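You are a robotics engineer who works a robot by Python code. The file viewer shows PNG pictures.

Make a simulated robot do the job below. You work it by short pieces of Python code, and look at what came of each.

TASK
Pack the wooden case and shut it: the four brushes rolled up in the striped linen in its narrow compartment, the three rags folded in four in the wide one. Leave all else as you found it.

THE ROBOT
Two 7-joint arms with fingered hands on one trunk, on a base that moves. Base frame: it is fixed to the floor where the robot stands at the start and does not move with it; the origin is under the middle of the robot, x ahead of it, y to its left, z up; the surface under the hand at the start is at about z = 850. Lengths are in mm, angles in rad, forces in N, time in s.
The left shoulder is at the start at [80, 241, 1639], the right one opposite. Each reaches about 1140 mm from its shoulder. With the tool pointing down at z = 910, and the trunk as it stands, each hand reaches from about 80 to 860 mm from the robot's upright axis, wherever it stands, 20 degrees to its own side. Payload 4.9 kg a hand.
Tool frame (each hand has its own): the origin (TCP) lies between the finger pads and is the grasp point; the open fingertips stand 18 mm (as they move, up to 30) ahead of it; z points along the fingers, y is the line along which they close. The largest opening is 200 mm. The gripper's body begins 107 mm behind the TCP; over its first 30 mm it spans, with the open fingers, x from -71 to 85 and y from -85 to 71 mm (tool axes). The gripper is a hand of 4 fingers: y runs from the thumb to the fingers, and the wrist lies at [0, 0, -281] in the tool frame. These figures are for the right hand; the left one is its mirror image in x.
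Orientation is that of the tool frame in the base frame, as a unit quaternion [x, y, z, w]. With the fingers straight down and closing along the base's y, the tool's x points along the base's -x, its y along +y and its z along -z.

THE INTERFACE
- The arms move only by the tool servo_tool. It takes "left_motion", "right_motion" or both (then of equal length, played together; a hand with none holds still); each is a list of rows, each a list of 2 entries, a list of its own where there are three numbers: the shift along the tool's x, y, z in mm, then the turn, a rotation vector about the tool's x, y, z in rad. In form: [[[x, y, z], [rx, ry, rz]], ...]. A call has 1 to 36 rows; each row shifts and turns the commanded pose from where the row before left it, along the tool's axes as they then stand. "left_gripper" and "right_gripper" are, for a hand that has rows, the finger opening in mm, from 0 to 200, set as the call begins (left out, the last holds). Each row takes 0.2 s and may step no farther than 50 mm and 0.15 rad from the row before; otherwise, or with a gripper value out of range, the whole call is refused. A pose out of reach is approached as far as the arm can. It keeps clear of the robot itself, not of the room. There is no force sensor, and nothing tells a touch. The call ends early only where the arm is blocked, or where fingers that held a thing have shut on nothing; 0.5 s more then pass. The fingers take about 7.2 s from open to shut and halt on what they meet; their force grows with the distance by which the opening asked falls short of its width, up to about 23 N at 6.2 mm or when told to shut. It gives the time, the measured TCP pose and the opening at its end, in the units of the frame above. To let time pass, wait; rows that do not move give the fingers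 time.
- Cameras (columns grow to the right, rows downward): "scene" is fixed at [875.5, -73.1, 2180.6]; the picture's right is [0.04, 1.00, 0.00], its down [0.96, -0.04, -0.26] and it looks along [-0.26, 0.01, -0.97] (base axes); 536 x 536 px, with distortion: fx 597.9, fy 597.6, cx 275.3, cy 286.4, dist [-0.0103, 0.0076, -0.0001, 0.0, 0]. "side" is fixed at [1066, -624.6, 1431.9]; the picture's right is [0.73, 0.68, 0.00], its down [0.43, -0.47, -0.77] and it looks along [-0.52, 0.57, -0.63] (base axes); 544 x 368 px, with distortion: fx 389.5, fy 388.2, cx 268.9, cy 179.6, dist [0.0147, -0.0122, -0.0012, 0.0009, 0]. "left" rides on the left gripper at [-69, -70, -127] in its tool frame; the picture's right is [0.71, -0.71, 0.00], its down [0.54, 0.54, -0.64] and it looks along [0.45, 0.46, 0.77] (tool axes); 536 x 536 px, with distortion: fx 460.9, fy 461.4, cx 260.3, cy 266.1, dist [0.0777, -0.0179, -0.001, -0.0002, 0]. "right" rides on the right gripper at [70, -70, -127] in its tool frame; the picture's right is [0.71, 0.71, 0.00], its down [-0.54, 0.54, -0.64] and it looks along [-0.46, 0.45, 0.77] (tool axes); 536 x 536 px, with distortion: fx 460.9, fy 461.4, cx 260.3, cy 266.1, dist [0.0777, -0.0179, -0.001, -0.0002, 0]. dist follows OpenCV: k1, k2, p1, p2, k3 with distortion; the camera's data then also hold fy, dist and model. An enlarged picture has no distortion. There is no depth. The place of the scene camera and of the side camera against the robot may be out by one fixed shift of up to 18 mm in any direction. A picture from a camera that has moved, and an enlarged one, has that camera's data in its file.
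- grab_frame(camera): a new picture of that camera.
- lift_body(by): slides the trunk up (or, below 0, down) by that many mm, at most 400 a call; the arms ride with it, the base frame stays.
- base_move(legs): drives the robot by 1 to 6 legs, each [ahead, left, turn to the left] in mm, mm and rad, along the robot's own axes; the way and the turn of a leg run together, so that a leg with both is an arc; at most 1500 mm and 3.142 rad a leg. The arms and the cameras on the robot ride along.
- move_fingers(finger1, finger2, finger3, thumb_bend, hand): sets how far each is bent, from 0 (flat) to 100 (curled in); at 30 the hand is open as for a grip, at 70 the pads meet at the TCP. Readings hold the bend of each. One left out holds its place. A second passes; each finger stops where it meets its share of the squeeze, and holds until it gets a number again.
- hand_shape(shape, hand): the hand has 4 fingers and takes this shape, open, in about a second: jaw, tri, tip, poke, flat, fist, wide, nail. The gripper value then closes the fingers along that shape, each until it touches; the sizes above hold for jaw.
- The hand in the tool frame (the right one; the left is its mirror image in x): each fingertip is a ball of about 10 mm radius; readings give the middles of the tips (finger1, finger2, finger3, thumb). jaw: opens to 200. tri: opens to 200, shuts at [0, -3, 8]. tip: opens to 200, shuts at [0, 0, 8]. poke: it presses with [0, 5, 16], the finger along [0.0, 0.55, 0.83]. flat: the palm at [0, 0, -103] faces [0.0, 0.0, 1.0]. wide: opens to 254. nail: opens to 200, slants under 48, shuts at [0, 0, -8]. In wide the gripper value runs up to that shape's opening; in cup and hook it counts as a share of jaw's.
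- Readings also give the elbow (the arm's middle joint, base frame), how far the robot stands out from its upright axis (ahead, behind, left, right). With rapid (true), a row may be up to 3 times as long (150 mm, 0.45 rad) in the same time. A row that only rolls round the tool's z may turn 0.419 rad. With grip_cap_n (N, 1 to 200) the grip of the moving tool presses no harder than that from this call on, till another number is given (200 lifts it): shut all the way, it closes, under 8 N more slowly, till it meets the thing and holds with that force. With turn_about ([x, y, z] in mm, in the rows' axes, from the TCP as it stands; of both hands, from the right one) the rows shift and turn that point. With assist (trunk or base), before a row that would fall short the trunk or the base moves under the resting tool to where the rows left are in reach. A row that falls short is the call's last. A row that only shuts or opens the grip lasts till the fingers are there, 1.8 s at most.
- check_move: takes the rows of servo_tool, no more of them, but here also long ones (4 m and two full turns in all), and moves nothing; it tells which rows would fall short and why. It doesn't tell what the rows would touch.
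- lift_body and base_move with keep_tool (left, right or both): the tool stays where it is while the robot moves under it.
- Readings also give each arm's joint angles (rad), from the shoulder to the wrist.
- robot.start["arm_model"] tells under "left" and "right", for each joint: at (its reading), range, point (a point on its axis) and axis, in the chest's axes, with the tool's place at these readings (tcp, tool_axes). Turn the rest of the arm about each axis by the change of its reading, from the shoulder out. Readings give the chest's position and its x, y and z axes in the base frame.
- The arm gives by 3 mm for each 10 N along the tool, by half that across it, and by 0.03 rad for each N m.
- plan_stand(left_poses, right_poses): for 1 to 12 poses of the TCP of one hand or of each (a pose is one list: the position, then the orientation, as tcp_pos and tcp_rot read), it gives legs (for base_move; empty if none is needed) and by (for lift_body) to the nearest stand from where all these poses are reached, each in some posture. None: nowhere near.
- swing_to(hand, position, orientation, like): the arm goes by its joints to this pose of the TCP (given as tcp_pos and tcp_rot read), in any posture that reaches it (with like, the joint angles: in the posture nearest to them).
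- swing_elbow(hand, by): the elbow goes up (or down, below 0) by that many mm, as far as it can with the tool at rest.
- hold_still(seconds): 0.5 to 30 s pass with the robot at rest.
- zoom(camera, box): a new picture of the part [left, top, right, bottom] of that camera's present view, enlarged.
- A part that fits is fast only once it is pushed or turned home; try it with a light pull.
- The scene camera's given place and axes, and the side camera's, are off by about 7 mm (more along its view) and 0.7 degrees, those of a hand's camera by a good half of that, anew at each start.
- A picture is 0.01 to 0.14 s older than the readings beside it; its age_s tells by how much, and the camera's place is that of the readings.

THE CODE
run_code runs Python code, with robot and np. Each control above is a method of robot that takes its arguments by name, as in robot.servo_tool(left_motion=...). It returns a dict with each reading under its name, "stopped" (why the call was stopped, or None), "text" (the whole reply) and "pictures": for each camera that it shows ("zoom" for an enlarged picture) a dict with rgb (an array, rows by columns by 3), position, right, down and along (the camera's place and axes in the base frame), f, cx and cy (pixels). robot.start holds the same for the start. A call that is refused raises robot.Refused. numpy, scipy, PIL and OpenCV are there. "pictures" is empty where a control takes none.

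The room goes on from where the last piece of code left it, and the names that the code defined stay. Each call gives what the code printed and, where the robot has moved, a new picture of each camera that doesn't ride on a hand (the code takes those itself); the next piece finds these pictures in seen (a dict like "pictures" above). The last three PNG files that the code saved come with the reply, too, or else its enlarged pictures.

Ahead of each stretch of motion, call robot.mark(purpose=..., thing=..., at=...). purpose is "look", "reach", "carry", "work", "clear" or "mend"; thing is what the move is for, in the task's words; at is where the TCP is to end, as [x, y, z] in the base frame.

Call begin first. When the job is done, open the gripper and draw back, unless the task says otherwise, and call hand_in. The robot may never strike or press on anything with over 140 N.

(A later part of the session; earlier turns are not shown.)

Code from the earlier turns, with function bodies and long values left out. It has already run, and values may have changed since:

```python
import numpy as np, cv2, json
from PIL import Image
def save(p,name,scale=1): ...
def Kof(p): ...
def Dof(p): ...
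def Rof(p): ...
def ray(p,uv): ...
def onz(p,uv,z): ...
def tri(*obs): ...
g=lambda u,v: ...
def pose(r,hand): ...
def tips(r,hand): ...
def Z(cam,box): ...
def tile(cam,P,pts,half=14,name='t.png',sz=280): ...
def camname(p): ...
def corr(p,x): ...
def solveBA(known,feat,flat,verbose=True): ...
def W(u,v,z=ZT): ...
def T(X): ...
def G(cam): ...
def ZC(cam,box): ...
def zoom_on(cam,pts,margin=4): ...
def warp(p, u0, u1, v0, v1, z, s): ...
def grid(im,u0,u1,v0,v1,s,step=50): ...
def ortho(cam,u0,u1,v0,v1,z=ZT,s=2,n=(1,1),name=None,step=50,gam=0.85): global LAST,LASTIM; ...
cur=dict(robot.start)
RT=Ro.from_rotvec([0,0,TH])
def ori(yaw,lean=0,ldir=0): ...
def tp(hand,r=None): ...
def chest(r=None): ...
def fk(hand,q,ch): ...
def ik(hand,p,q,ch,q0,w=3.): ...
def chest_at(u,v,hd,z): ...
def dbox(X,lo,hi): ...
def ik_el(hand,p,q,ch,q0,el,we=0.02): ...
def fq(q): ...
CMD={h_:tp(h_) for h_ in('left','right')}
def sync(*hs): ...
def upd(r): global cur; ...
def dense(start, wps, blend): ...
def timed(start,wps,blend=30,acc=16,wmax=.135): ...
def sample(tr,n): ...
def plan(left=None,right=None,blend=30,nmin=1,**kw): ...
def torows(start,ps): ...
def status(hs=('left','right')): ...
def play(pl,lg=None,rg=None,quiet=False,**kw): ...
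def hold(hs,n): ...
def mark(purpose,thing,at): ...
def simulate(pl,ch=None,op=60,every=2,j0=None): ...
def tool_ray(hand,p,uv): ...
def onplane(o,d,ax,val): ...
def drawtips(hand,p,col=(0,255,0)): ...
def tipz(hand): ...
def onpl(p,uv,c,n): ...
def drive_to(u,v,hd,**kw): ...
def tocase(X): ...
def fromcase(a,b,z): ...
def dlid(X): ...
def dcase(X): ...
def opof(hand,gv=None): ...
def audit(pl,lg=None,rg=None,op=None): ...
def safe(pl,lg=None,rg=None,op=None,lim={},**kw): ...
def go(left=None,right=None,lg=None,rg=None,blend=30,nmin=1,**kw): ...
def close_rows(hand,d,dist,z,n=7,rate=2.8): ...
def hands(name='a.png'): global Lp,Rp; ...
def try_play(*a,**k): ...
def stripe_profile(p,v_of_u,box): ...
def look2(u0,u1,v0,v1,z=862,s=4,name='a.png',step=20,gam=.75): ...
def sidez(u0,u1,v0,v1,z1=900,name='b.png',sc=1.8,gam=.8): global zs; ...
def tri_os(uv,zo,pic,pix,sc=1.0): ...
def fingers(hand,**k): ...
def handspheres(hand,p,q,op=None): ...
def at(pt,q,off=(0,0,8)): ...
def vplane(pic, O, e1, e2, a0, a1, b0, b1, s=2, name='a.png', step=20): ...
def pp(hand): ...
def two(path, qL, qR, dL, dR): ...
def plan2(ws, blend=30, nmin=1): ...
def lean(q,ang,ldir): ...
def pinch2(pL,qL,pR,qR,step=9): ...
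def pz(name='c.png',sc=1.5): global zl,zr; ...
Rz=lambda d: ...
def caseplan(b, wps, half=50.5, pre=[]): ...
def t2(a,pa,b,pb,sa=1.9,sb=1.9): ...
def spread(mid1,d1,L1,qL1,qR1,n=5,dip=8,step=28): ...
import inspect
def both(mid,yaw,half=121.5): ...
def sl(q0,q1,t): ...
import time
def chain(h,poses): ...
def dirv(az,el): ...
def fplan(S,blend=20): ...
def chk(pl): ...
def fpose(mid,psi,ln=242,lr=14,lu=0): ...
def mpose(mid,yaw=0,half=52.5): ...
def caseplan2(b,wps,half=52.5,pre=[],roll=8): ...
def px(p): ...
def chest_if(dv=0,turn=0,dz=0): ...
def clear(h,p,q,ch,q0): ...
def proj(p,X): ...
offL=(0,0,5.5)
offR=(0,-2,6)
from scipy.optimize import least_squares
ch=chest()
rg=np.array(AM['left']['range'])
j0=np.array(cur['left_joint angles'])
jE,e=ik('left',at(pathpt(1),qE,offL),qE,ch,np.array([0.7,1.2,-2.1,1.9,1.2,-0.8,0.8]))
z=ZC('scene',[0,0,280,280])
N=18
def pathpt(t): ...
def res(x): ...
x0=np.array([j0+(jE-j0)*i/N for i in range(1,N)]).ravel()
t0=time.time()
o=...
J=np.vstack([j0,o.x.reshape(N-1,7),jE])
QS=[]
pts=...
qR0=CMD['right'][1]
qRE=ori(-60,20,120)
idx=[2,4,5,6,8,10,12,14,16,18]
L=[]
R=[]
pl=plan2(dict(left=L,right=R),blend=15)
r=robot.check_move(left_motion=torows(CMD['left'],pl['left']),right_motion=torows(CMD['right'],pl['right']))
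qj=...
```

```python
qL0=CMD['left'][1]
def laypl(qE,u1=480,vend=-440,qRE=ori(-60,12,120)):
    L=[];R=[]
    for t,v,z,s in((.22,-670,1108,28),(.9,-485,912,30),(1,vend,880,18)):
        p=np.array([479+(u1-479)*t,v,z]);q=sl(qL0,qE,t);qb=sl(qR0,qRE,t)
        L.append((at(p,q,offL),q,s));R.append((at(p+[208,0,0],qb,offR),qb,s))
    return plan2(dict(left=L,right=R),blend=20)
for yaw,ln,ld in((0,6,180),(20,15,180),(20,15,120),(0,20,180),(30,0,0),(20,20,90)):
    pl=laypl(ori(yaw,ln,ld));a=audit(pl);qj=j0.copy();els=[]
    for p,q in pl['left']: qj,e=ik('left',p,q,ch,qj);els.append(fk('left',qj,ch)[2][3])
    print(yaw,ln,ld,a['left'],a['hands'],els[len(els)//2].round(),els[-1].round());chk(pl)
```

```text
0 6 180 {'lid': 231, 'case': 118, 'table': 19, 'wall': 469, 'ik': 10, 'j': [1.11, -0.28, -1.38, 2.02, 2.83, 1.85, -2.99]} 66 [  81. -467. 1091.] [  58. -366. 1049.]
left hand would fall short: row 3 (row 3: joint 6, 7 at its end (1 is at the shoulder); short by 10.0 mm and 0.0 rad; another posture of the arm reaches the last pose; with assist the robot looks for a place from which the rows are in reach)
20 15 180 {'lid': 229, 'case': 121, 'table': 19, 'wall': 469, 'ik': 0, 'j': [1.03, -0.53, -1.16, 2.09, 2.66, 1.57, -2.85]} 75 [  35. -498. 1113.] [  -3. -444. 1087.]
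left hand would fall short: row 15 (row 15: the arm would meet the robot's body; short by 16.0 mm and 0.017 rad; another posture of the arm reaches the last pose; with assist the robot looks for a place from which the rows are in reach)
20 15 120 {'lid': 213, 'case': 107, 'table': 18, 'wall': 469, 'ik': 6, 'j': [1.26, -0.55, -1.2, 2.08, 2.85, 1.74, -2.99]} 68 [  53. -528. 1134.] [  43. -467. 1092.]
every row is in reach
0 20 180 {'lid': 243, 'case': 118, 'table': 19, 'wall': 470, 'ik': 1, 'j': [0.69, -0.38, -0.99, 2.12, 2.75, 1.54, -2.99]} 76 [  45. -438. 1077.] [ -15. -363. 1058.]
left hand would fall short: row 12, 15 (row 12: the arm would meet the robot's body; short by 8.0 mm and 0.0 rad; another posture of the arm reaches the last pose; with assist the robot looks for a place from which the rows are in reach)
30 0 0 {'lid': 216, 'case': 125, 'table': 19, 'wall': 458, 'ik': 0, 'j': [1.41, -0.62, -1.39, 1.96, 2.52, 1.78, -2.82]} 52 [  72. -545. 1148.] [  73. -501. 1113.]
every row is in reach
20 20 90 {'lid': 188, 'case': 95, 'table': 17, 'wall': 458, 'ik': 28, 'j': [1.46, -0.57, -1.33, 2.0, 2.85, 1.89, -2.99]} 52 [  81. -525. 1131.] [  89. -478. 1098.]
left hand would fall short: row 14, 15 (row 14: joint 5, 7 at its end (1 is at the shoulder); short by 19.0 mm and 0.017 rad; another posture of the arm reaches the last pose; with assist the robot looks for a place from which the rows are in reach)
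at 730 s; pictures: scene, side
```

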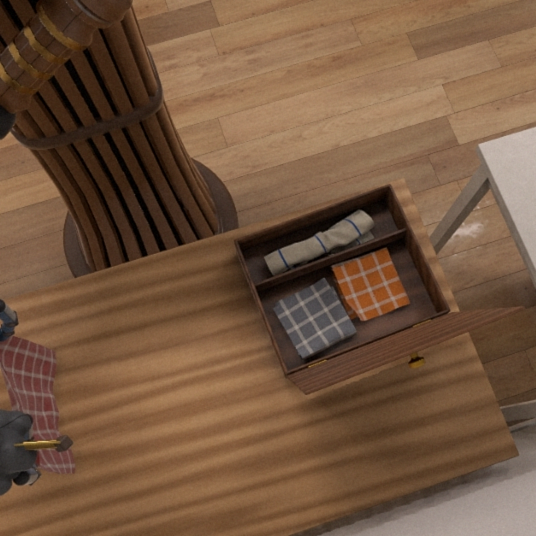

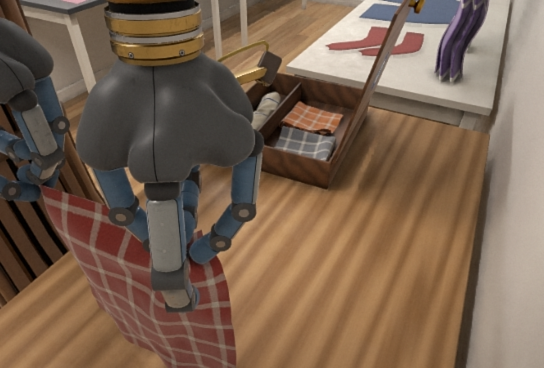

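```python
def laypl(qE,u1,vend,qRE):
    L=[];R=[]
    for t,v,z,s in((.25,-665,1108,28),(.85,-490,915,30),(1,vend,876,18)):
        p=np.array([479+(u1-479)*min(1,t*3),v,z]);q=sl(qL0,qE,min(1,t*1.3));qb=sl(qR0,qRE,t)
        L.append((at(p,q,offL),q,s));R.append((at(p+[208,0,0],qb,offR),qb,s))
    return plan2(dict(left=L,right=R),blend=20)
pl=laypl(ori(36),490,-428,ori(-60,10,120));print(audit(pl));assert chk(pl)
mark('work','red rag',(698,-428,882))
safe(pl)
sidez(440,790,-740,-400,900,'s.png',1.9,.6);hands('h.png')
```

```text
{'left': {'lid': 199, 'case': 116, 'table': 15, 'wall': 448, 'ik': 0, 'j': [1.45, -0.63, -1.39, 1.94, 2.51, 1.77, -2.76]}, 'right': {'lid': 53, 'case': 88, 'table': 15, 'wall': 250, 'ik': 0, 'j': [0.0, 1.42, -2.16, 1.18, 1.5, -1.09, 2.33]}, 'hands': 54}
every row is in reach
t 734.7 rows 17
left tcp [ 489.4 -427.8  880.2] off [-0.6  0.2 -1.3] ang 0.004 w 52.9 fingers j [1.45, -0.66, -1.36, 1.96, 2.48, 1.75, -2.79] el [  81. -514. 1123.]
right tcp [ 698.9 -428.4  881.3] off [ 0.4  0.4 -1. ] ang 0.002 w 50.4 fingers j [0.0, 1.43, -2.16, 1.21, 1.49, -1.08, 2.35] el [ 514. -693. 1393.]
at 735 s; pictures: scene, side, s.png, h.png
```

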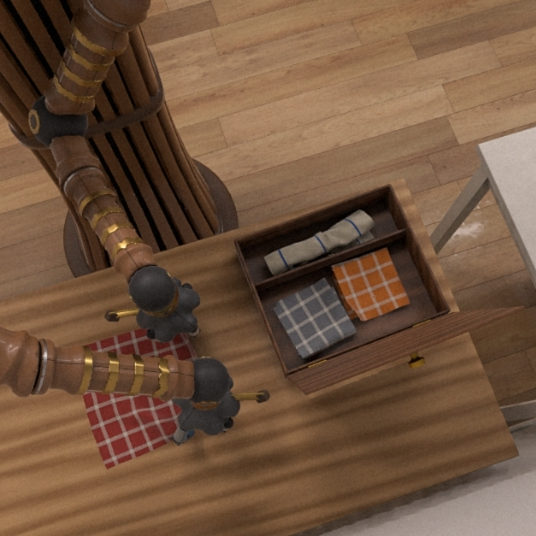

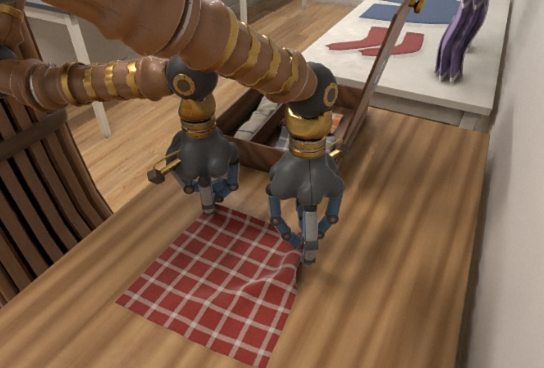

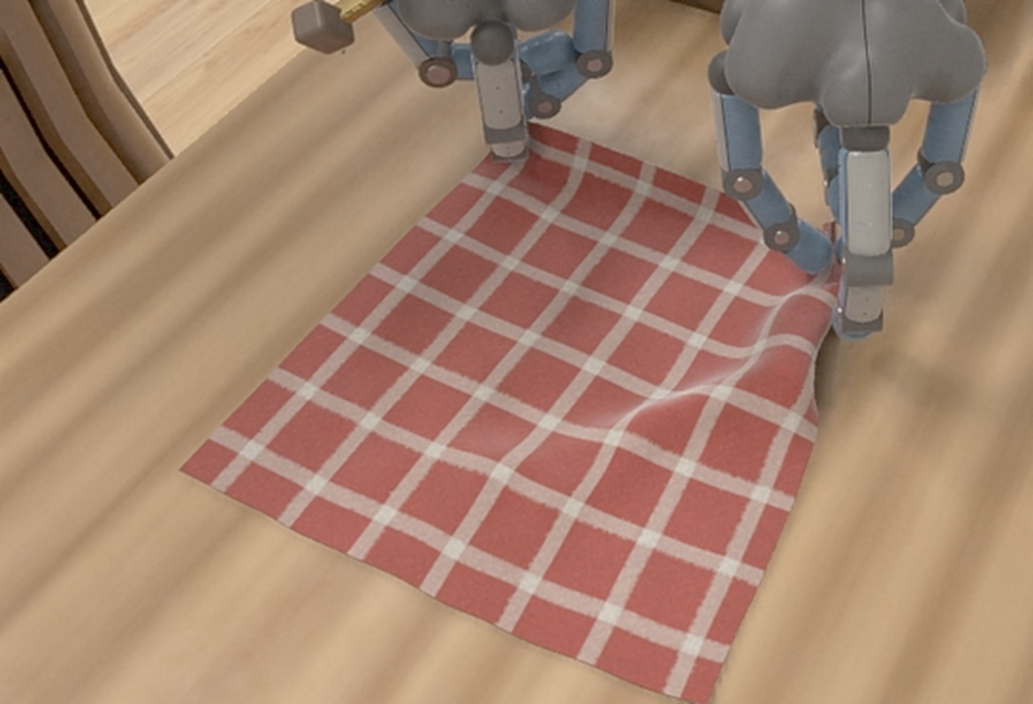

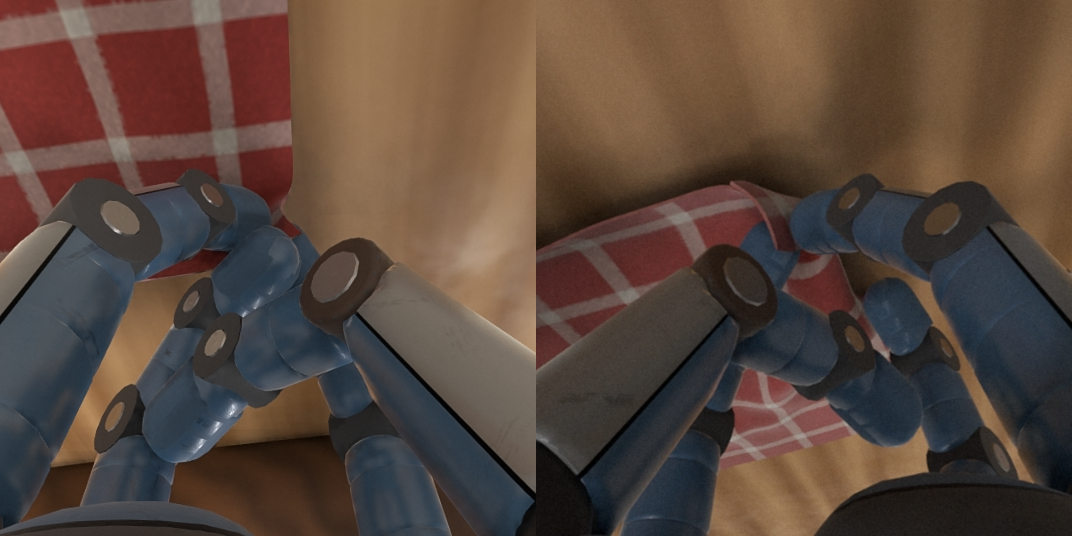

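```python
mark('clear','red rag',(490,-470,1010))
fingers('left',finger1=63,finger3=63);fingers('right',finger1=63,finger3=63)
qa,qb=CMD['left'][1],CMD['right'][1];gR=ori(0,14,180)
L=[(at((492,-424,905),qa),qa,18),(at((500,-500,1010),qa),qa,35)]
R=[(at((702,-424,905),qb),qb,18),(at((745,-565,930),gR),gR,35)]
pl=plan2(dict(left=L,right=R));print(audit(pl));assert chk(pl)
safe(pl)
j0=np.array(cur['left_joint angles']);ch=chest()
jN,e=ik('left',at((485,-560,1000),ori(0)),ori(0),ch,np.array([0.3,1.2,-1.75,1.95,1.15,-1.55,1.7]));print(fq(jN),e)
for t in np.linspace(0,1,11):
    p,q,pts=fk('left',j0+(jN-j0)*t,ch);print(p.round(),q.apply([0,0,1]).round(2),pts[3].round(),pts[5].round())
sidez(440,790,-740,-400,900,'s.png',1.9,.6)
```

```text
left 736.0 [[-27.5, 0.3, 7.3], [-0.1, -3.3, -9.8], [25.6, 0.7, 7.5], [-0.3, 33.1, -53.2]] [63.0, 78.0, 64.0, 100.0] None
right 738.0 [[26.9, 0.4, 8.3], [-0.2, 49.2, 7.8], [-26.3, 0.6, 8.7], [-0.2, 34.7, -49.4]] [63.0, 54.0, 63.0, 100.0] None
{'left': {'lid': 197, 'case': 108, 'table': 25, 'wall': 438, 'ik': 0, 'j': [1.55, -0.82, -1.66, 2.02, 2.25, 1.93, -2.77]}, 'right': {'lid': 50, 'case': 95, 'table': 25, 'wall': 191, 'ik': 0, 'j': [0.33, 1.62, -2.27, 1.53, 1.34, -0.79, 1.37]}, 'hands': 54}
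every row is in reach
t 741.7 rows 12
left tcp [ 499.3 -499.7 1016.7] off [-0.7  0.3 -1.3] ang 0.004 w 59.8 fingers j [1.54, -0.86, -1.62, 2.04, 2.22, 1.9, -2.81] el [ 104. -582. 1188.]
right tcp [ 743.6 -565.9  937.3] off [ 0.6 -0.9 -0.5] ang 0.001 w 56.3 fingers j [0.36, 1.58, -2.22, 1.55, 1.3, -0.85, 1.36] el [ 505. -852. 1461.]
[0.33, 1.21, -1.75, 1.95, 1.17, -1.55, 1.66] 0.002614603768435104
[ 495. -498. 1018.] [ 0. -0. -1.] [ 105. -582. 1188.] [ 495. -497. 1299.]
[ 566. -415. 1009.] [ 0.3  0.3 -0.9] [  74. -518. 1125.] [ 468. -511. 1254.]
[ 643. -383. 1067.] [ 0.7  0.5 -0.5] [  62. -440. 1077.] [ 446. -514. 1217.]
[ 696. -423. 1157.] [ 0.9  0.3 -0.1] [  71. -358. 1046.] [ 431. -510. 1187.]
[ 695. -525. 1237.] [ 1.  -0.1  0.2] [ 102. -278. 1033.] [ 424. -502. 1168.]
[ 635. -648. 1268.] [ 0.7 -0.6  0.4] [ 152. -207. 1038.] [ 427. -494. 1159.]
[ 536. -742. 1236.] [ 0.3 -0.9  0.3] [ 217. -152. 1063.] [ 437. -490. 1162.]
[ 440. -773. 1154.] [-0.  -1.  -0.1] [ 290. -118. 1105.] [ 451. -493. 1177.]
[ 391. -734. 1060.] [-0.3 -0.8 -0.5] [ 363. -106. 1162.] [ 467. -506. 1203.]
[ 410. -650.  998.] [-0.2 -0.4 -0.9] [ 429. -116. 1233.] [ 480. -528. 1241.]
[ 485. -560. 1008.] [ 0.  0. -1.] [ 482. -146. 1315.] [ 485. -560. 1289.]
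at 742 s; pictures: scene, side, s.png
```

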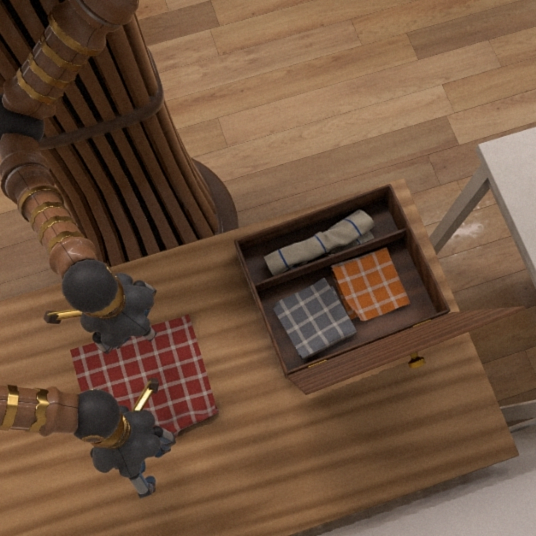

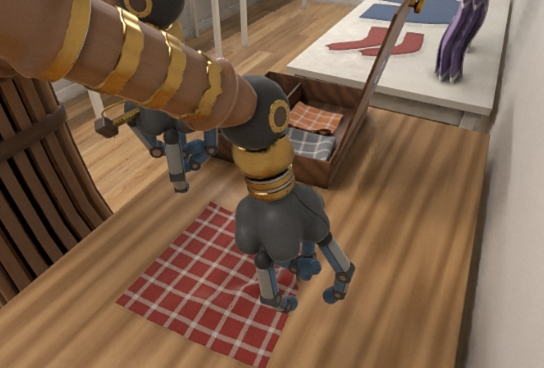

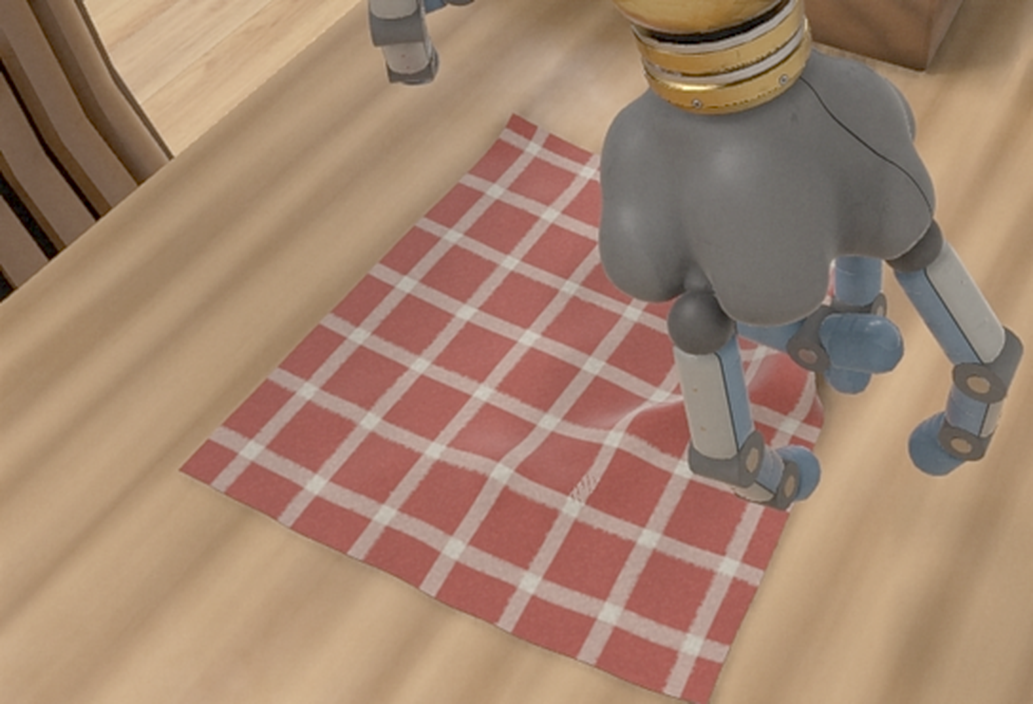

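```python
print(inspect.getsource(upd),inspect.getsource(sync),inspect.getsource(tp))
tq=ori(0);tpos=at((485,-560,1000),tq)
mark('mend','red rag',tpos)
try:
    r=upd(robot.swing_to(hand='left',position=[float(a) for a in W(*tpos)],orientation=[float(a) for a in (RT*tq).as_quat()],like=[float(a) for a in jN]));sync('left');print(r['stopped'],r['time_s']);status()
except robot.Refused as e: print('refused',e)
```

```text
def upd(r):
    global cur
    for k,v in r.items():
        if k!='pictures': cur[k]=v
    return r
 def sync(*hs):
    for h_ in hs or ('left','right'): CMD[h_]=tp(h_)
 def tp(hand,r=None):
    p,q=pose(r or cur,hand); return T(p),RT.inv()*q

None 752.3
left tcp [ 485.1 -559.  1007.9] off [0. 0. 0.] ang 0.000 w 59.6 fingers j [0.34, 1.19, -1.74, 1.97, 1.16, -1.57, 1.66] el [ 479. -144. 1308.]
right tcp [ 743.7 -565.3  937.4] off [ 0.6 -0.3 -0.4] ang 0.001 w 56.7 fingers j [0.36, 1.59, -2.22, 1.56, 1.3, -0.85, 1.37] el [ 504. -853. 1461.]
at 752 s; pictures: scene, side
```

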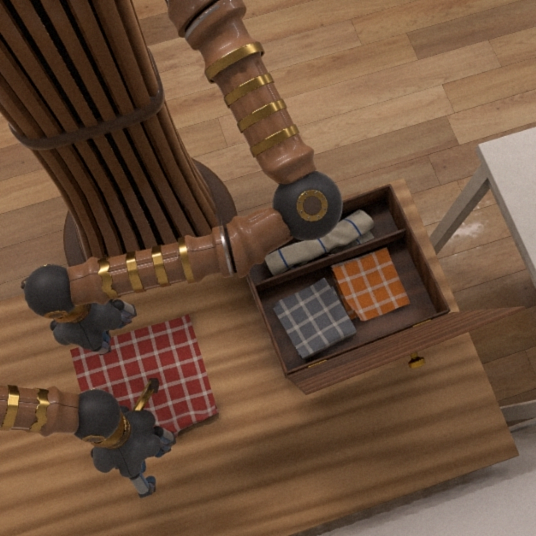

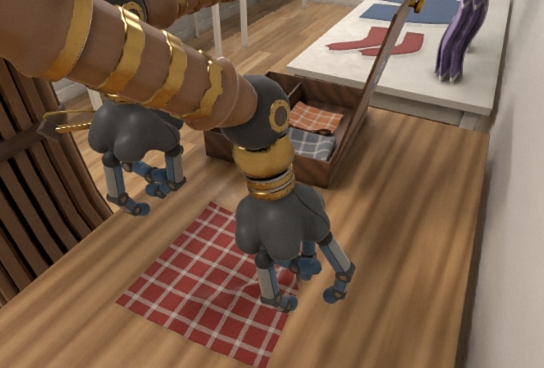

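```python
ortho('scene',440,780,-720,-380,z=853,s=2.8,name='o.png',step=20,gam=.55)
ortho('side',440,780,-720,-380,z=853,s=2.8,name='o2.png',step=20,gam=.55)
Lp=G('left');Rp=G('right')
a=ortho(Lp,440,560,-640,-480,z=853,s=4.5,step=10,gam=.55);b=ortho(Rp,650,770,-640,-480,z=853,s=4.5,step=10,gam=.55)
Image.fromarray(np.hstack([a,b])).save('o3.png')
```

```text
at 752 s; pictures: o.png, o2.png, o3.png
```

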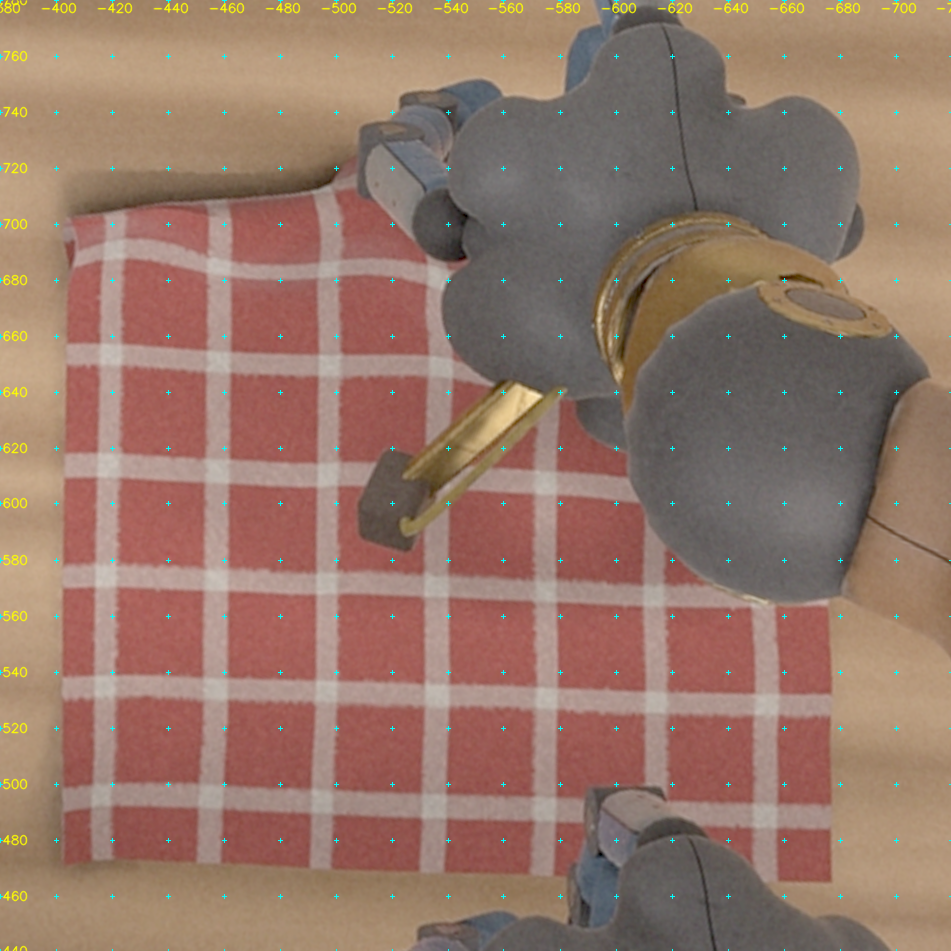

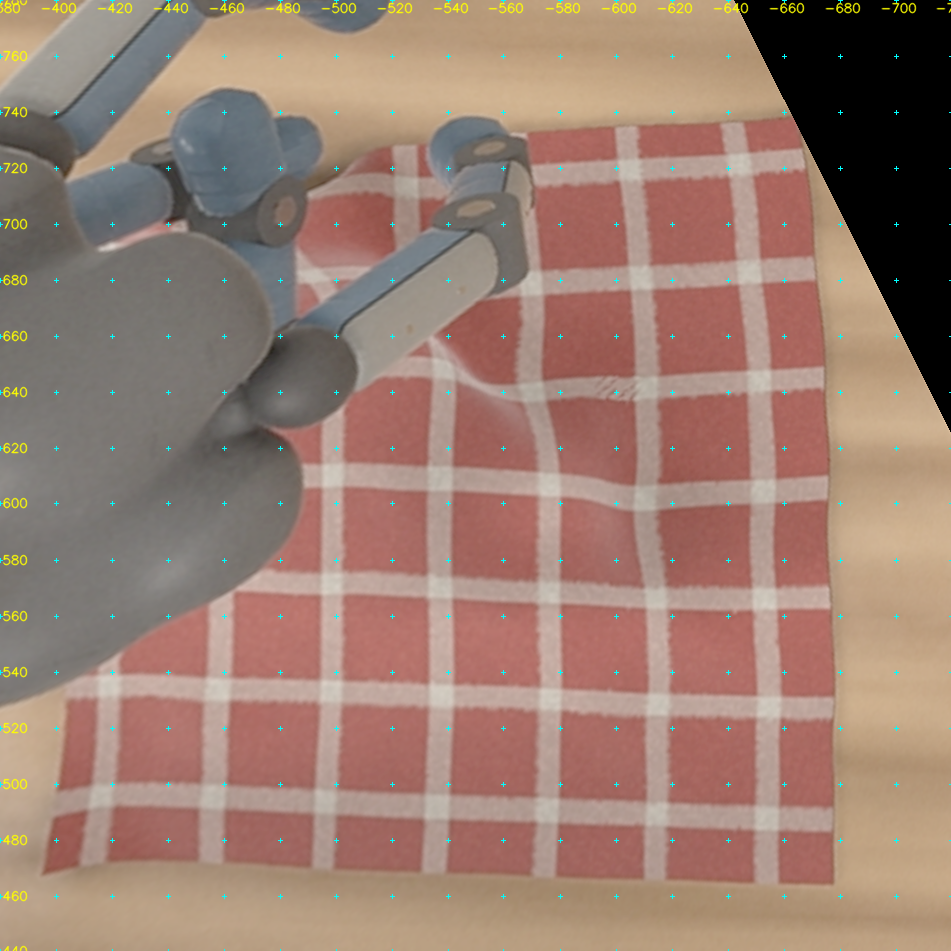

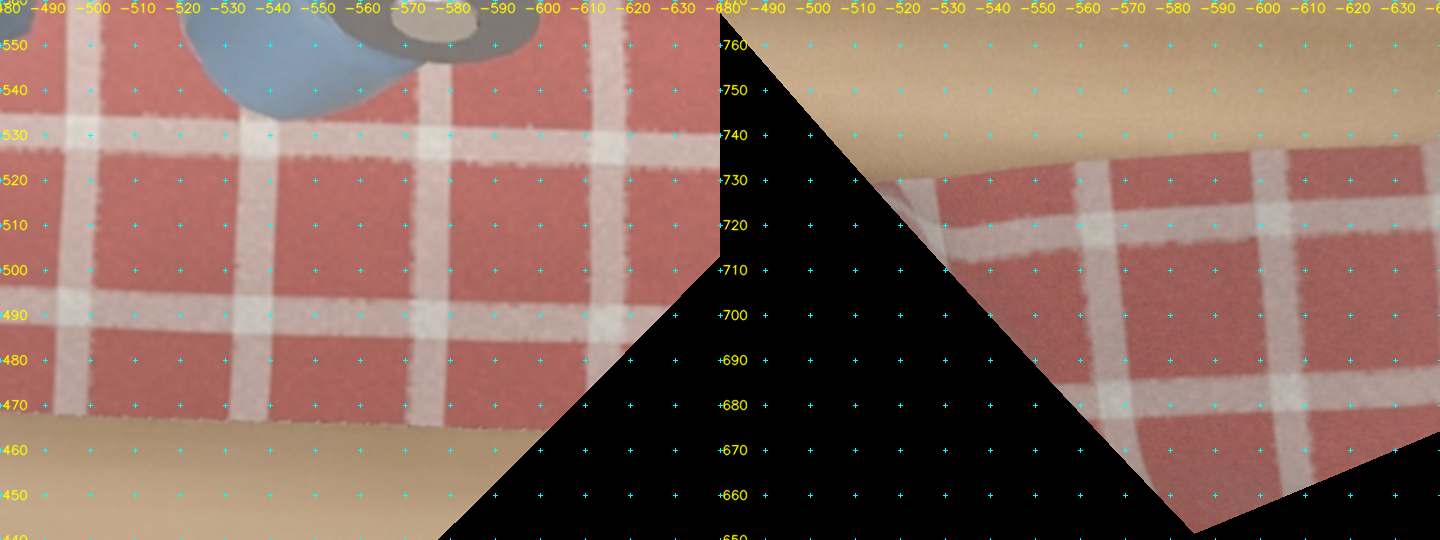

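```python
gL=ori(-91.5);gR=ori(-91.5,14,88.5)
pL=np.array([609,-416.5,860.8]);pR=np.array([602.5,-662,861.5])
q0,q1=CMD['left'][1],CMD['right'][1]
L=[(at((520,-450,950),sl(q0,gL,.55)),sl(q0,gL,.55),35),(at(pL+[0,0,30],gL),gL,28)]
R=[(at((700,-650,920),sl(q1,gR,.55)),sl(q1,gR,.55),35),(at(pR+[0,0,30],gR),gR,28)]
pl=plan2(dict(left=L,right=R));print(audit(pl));assert chk(pl)
mark('reach','red rag',at(pL,gL))
safe(pl)
Lp=G('left');Rp=G('right')
a=ortho(Lp,550,670,-470,-370,z=853,s=6,step=10,gam=.55);b=ortho(Rp,550,670,-710,-610,z=853,s=6,step=10,gam=.55)
Image.fromarray(np.hstack([a,b])).save('o3.png');print(tipz('left')[[0,2]],tipz('right')[[0,2]])
sidez(600,780,-560,-380,880,'s.png',1.7,.55)
```

```text
{'left': {'lid': 125, 'case': 122, 'table': 30, 'wall': 321, 'ik': 0, 'j': [0.5, 1.34, -2.04, 1.68, 1.27, -1.15, -0.29]}, 'right': {'lid': 239, 'case': 257, 'table': 31, 'wall': 193, 'ik': 0, 'j': [0.51, 1.47, -2.19, 1.72, 1.29, -1.22, 2.94]}, 'hands': 59}
every row is in reach
t 755.8 rows 15
left tcp [ 608.7 -416.5  898.7] off [-0.3 -0.  -0.1] ang 0.006 w 59.4 fingers j [0.5, 1.35, -2.05, 1.7, 1.27, -1.14, -0.27] el [ 473.  -67. 1365.]
right tcp [ 602.9 -659.9  898.7] off [ 0.3  0.1 -0.6] ang 0.003 w 56.7 fingers j [0.58, 1.36, -2.08, 1.73, 1.18, -1.36, 2.9] el [ 456. -931. 1365.]
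[[ 581.1 -416.2  891.5]
 [ 636.  -417.3  890.1]] [[ 631.  -662.   890.8]
 [ 576.5 -661.9  890.4]]
at 756 s; pictures: scene, side, o3.png, s.png
```

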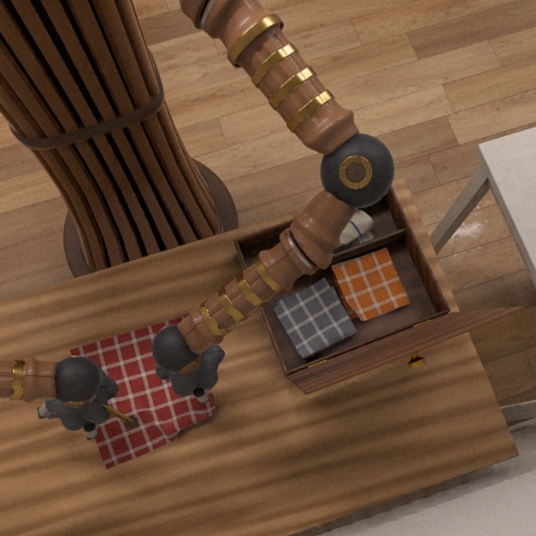

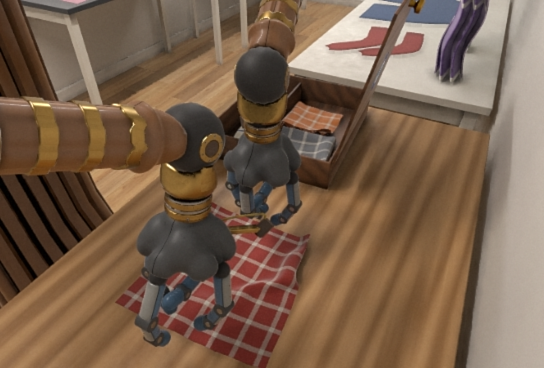

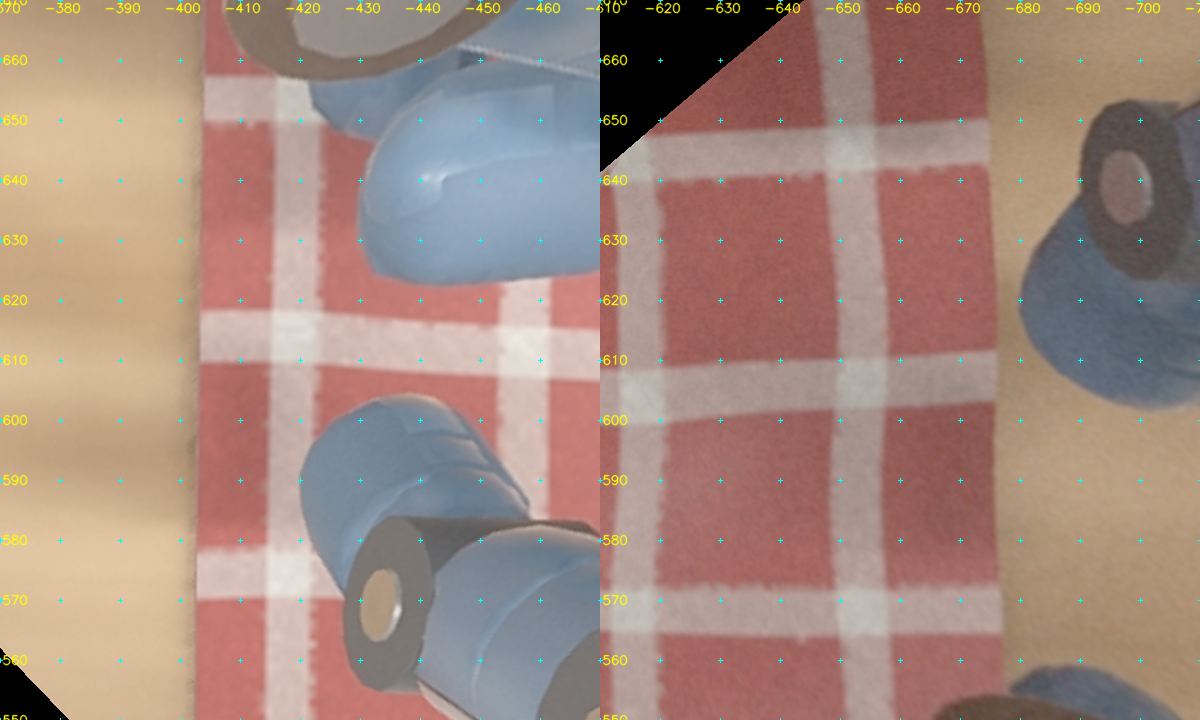

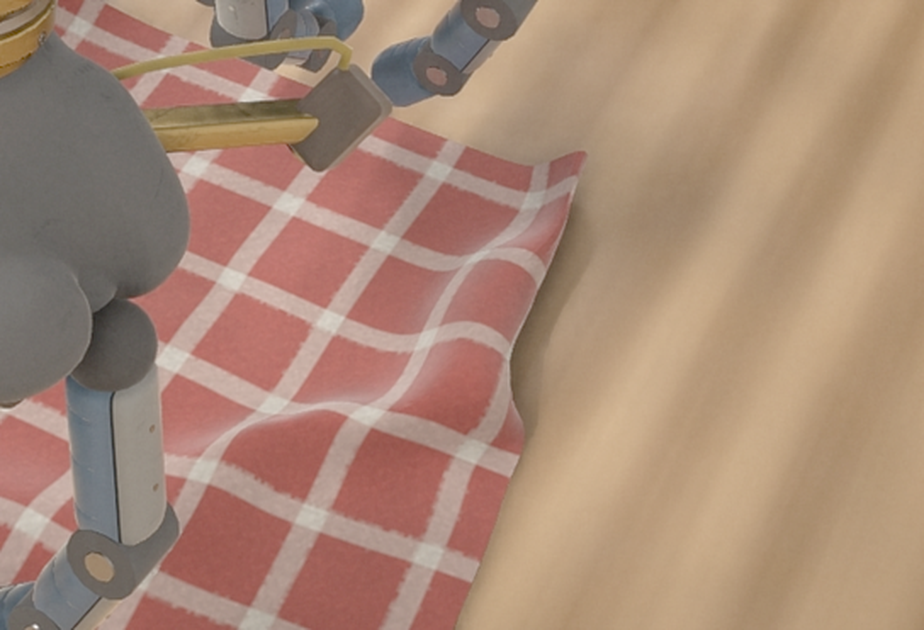

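```python
pL=np.array([610.3,-417.5,860.8]);pR=np.array([602,-661.5,861.5])
pinch2(pL,gL,pR,gR)
for h in('left','right'):
    t=tipz(h);print(h,np.linalg.norm(t[0]-t[2]),cur[h+'_bend'],pp(h))
pz('pz.png')
```

```text
t 757.1 rows 4
left tcp [ 610.  -417.5  870. ] off [-0.3 -0.   1.2] ang 0.006 w 59.4 fingers j [0.49, 1.31, -2.06, 1.64, 1.24, -1.11, -0.29] el [ 471.  -75. 1346.]
right tcp [ 601.6 -659.5  869.8] off [-0.4  0.1  0.5] ang 0.002 w 56.5 fingers j [0.59, 1.27, -2.06, 1.68, 1.11, -1.38, 2.87] el [ 445. -930. 1329.]
[[ 582.5 -417.2  862.8]
 [ 635.6 -418.2  863.2]] [[ 628.  -662.1  862.5]
 [ 574.2 -660.8  861.9]]
left 758.4 [[-9.1, -0.2, 5.7], [0.1, -2.5, -10.5], [10.5, -0.2, 5.8], [-0.3, 33.1, -53.2]] [70.0, 79.0, 71.0, 100.0] None
right 759.7 [[11.2, 0.1, 6.8], [-0.2, 49.2, 7.8], [-8.1, -2.0, 6.3], [-0.5, 34.7, -48.9]] [70.0, 54.0, 71.0, 100.0] None
left 19.85849943978647 [70.0, 79.0, 71.0, 100.0] [ 610.8 -417.6  862.5]
right 19.420350151323305 [70.0, 54.0, 71.0, 100.0] [ 604.  -660.3  862.7]
at 760 s; pictures: scene, side, pz.png
```

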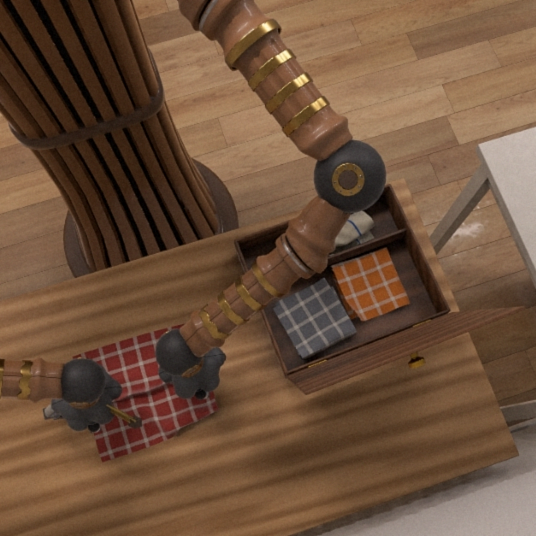

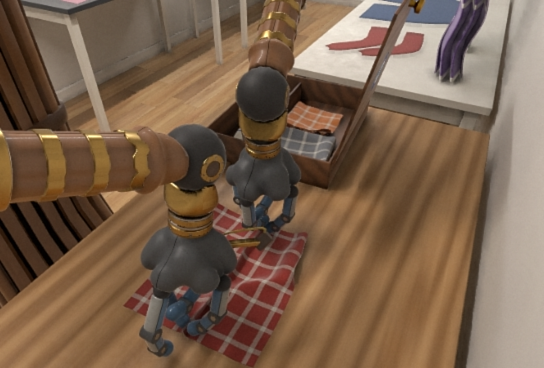

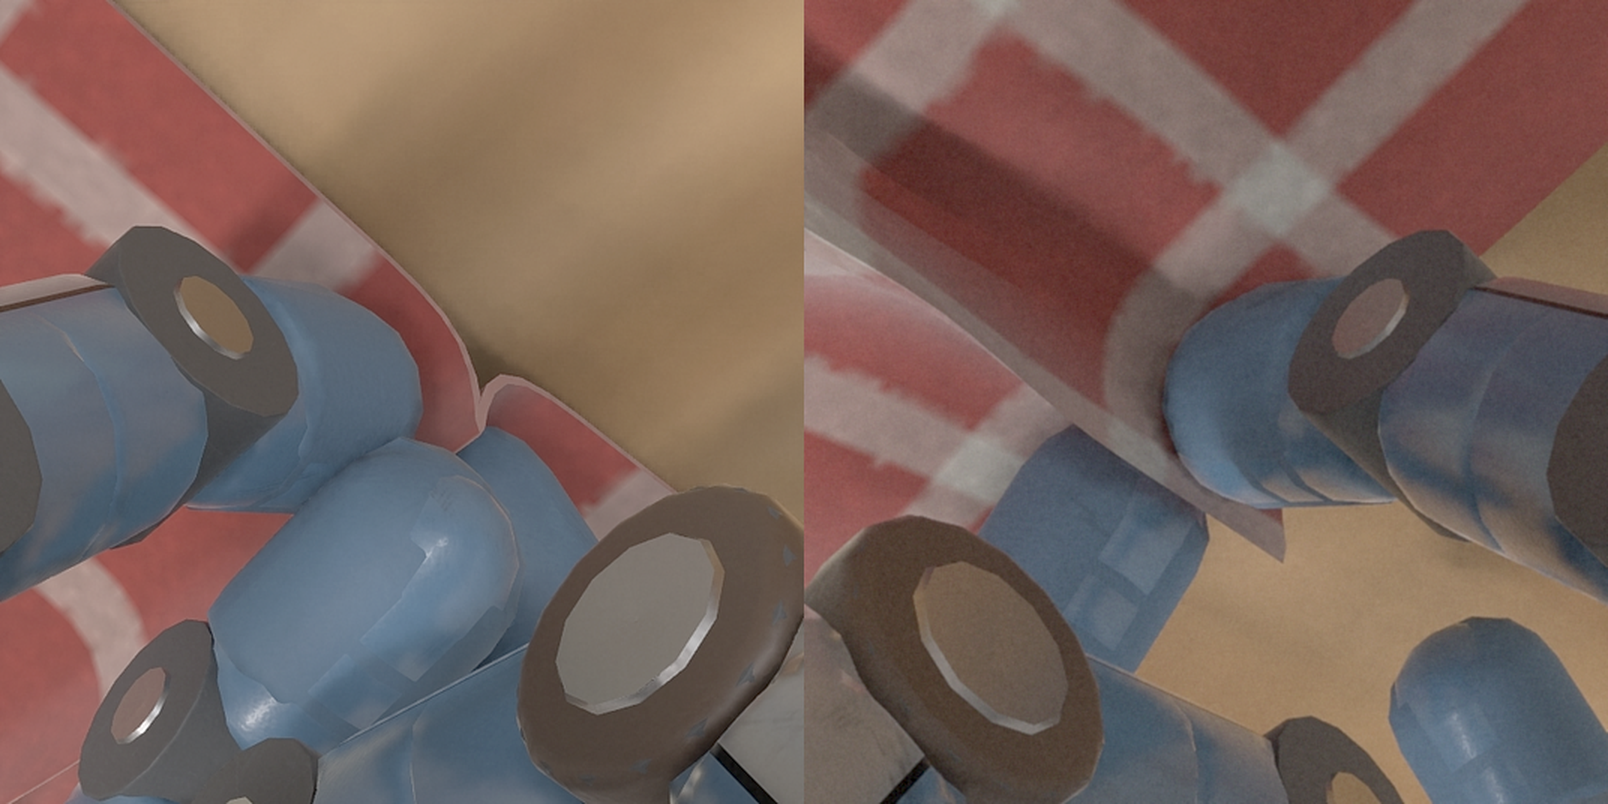

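```python
def fpose(mid,psi,ln=243,lr=14,lu=0):
    d=dirv(psi,0);qa=lean(ori(psi),lu,psi+90);qb=lean(ori(psi,lr,180+psi),lu,psi+90)
    return (at(np.array(mid)-d*ln/2,qa,(0,0,6)),qa),(at(np.array(mid)+d*ln/2,qb,(1,-1,6.5)),qb)
S=[((607,-539,900),-91.5,14,dict(lr=13,lu=1)),((603,-542,985),-91,28,dict(lr=10,lu=4)),((560,-570,1018),-90,30,dict(lr=8,lu=8)),((470,-615,1018),-90,35,dict(lr=5,lu=12))]
pl=fplan(S);print(audit(pl));assert chk(pl)
mark('work','red rag',(470,-736,1025))
safe(pl)
for h in('left','right'):
    t=tipz(h);print(h,np.linalg.norm(t[0]-t[2]),cur[h+'_bend'],pp(h))
sidez(430,520,-770,-460,1030,'s.png',1.9,.55);hands('h.png')
sc1=zoom_on('scene',[W(a,b,c) for a in(420,540) for b in(-640,-450) for c in(880,1020)],margin=0);save((255*(sc1['rgb']/255.)**.55).astype(np.uint8),'z.png',1.6)
```

```text
{'left': {'lid': 123, 'case': 110, 'table': 13, 'wall': 324, 'ik': 0, 'j': [0.42, 1.44, -1.89, 1.96, 1.54, -1.33, -0.04]}, 'right': {'lid': 301, 'case': 306, 'table': 14, 'wall': 311, 'ik': 0, 'j': [0.99, 1.45, -1.94, 2.14, 1.42, -1.49, 2.74]}, 'hands': 66}
every row is in reach
t 762.9 rows 13
left tcp [ 470.3 -494.6 1023.8] off [-1.  -1.1 -0.1] ang 0.004 w 53.8 fingers j [0.43, 1.44, -1.89, 1.97, 1.53, -1.33, -0.03] el [ 492.  -93. 1408.]
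right tcp [ 470.5 -737.6 1023.8] off [ 0.1 -0.6 -0.8] ang 0.003 w 53.3 fingers j [1.0, 1.44, -1.94, 2.15, 1.41, -1.49, 2.75] el [  348. -1073.  1407.]
left 20.20519735117675 [70.0, 79.0, 71.0, 100.0] [ 469.3 -493.9 1017.2]
right 19.263955980016206 [70.0, 54.0, 71.0, 100.0] [ 470.5 -737.4 1017.1]
at 764 s; pictures: scene, side, s.png, h.png, z.png
```

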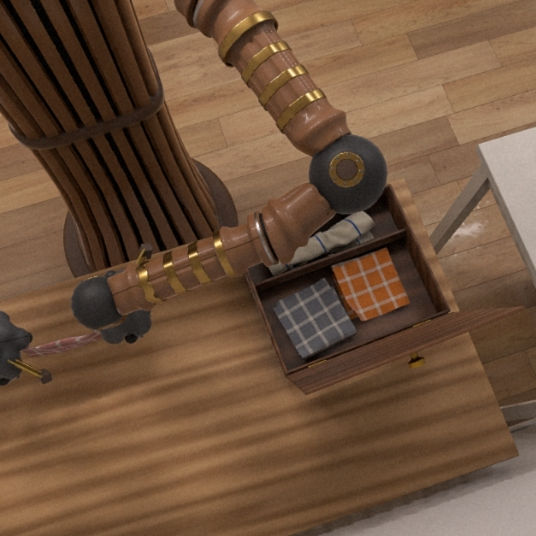

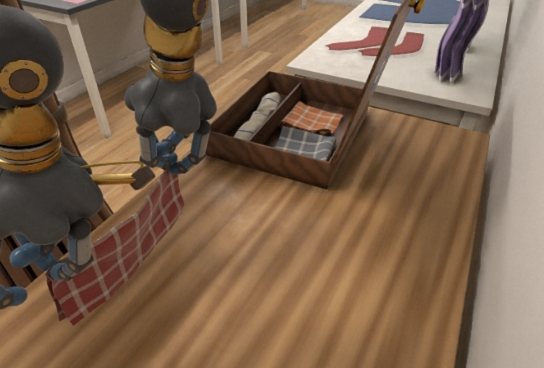

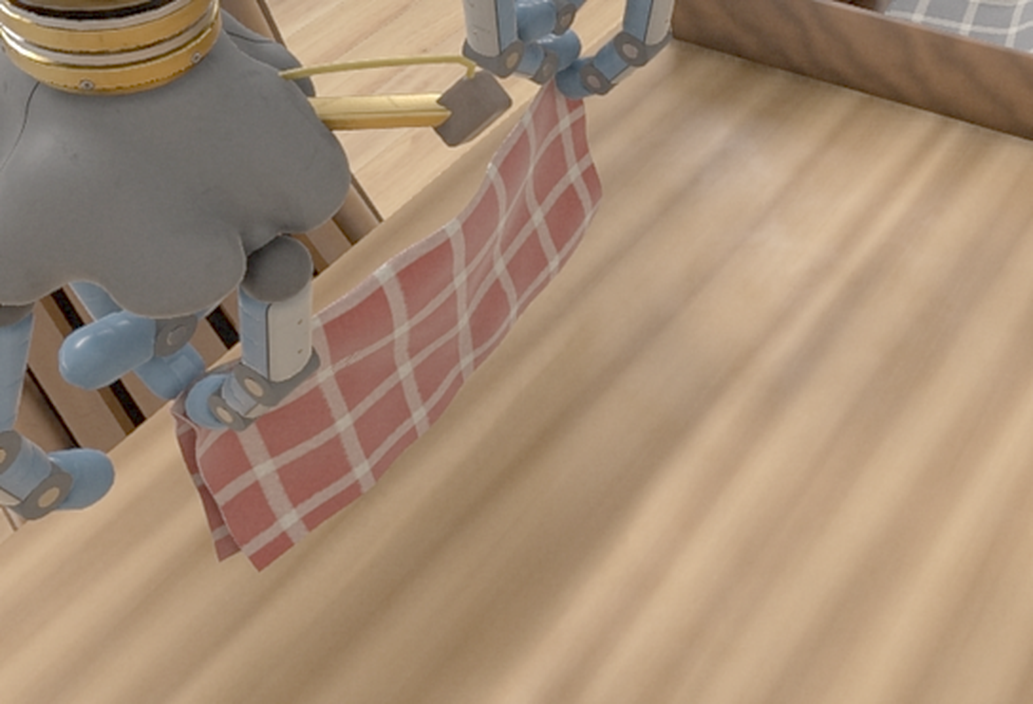

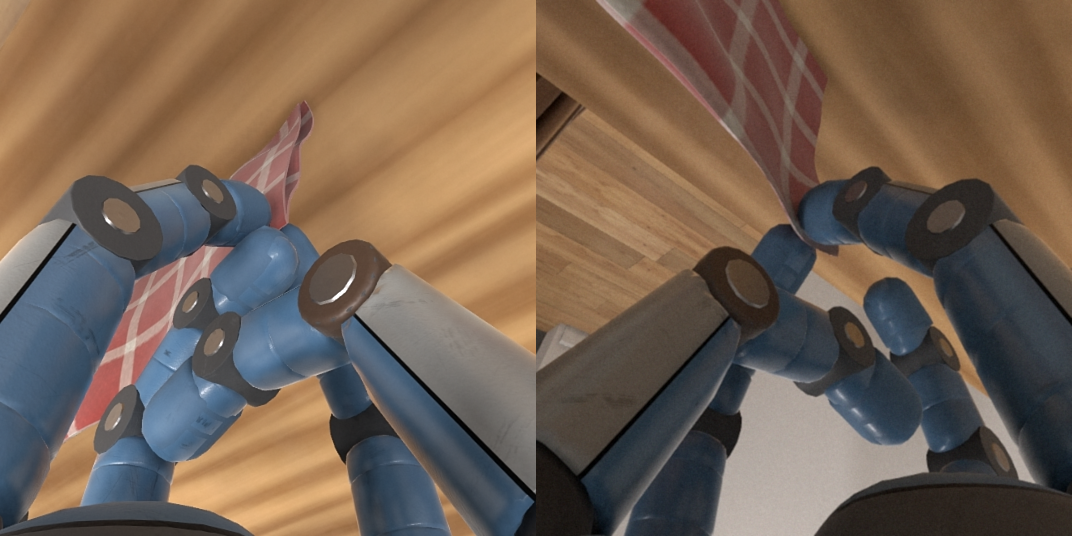

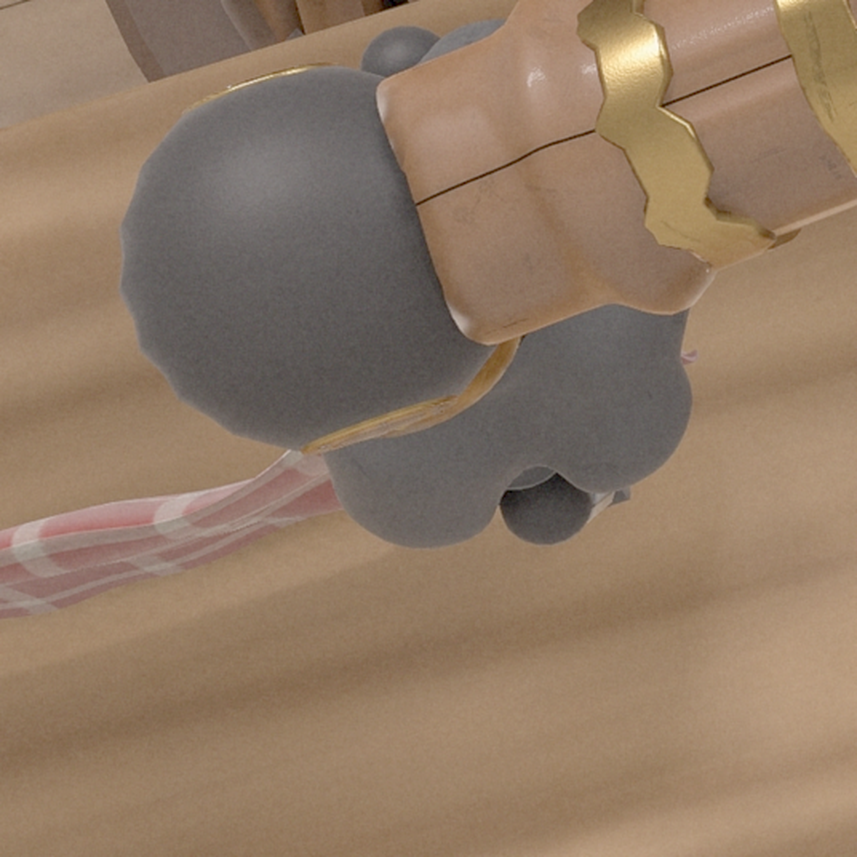

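```python
zl=ZC('left',[225,75,355,205]);save((255*(zl['rgb']/255.)**.55).astype(np.uint8),'l.png',1.7)
zs=zoom_on('side',[W(a,b,c) for a in(440,500) for b in(-580,-470) for c in(880,960)],margin=0);save((255*(zs['rgb']/255.)**.55).astype(np.uint8),'s.png',1.7)
```

```text
at 767 s; pictures: l.png, s.png
```

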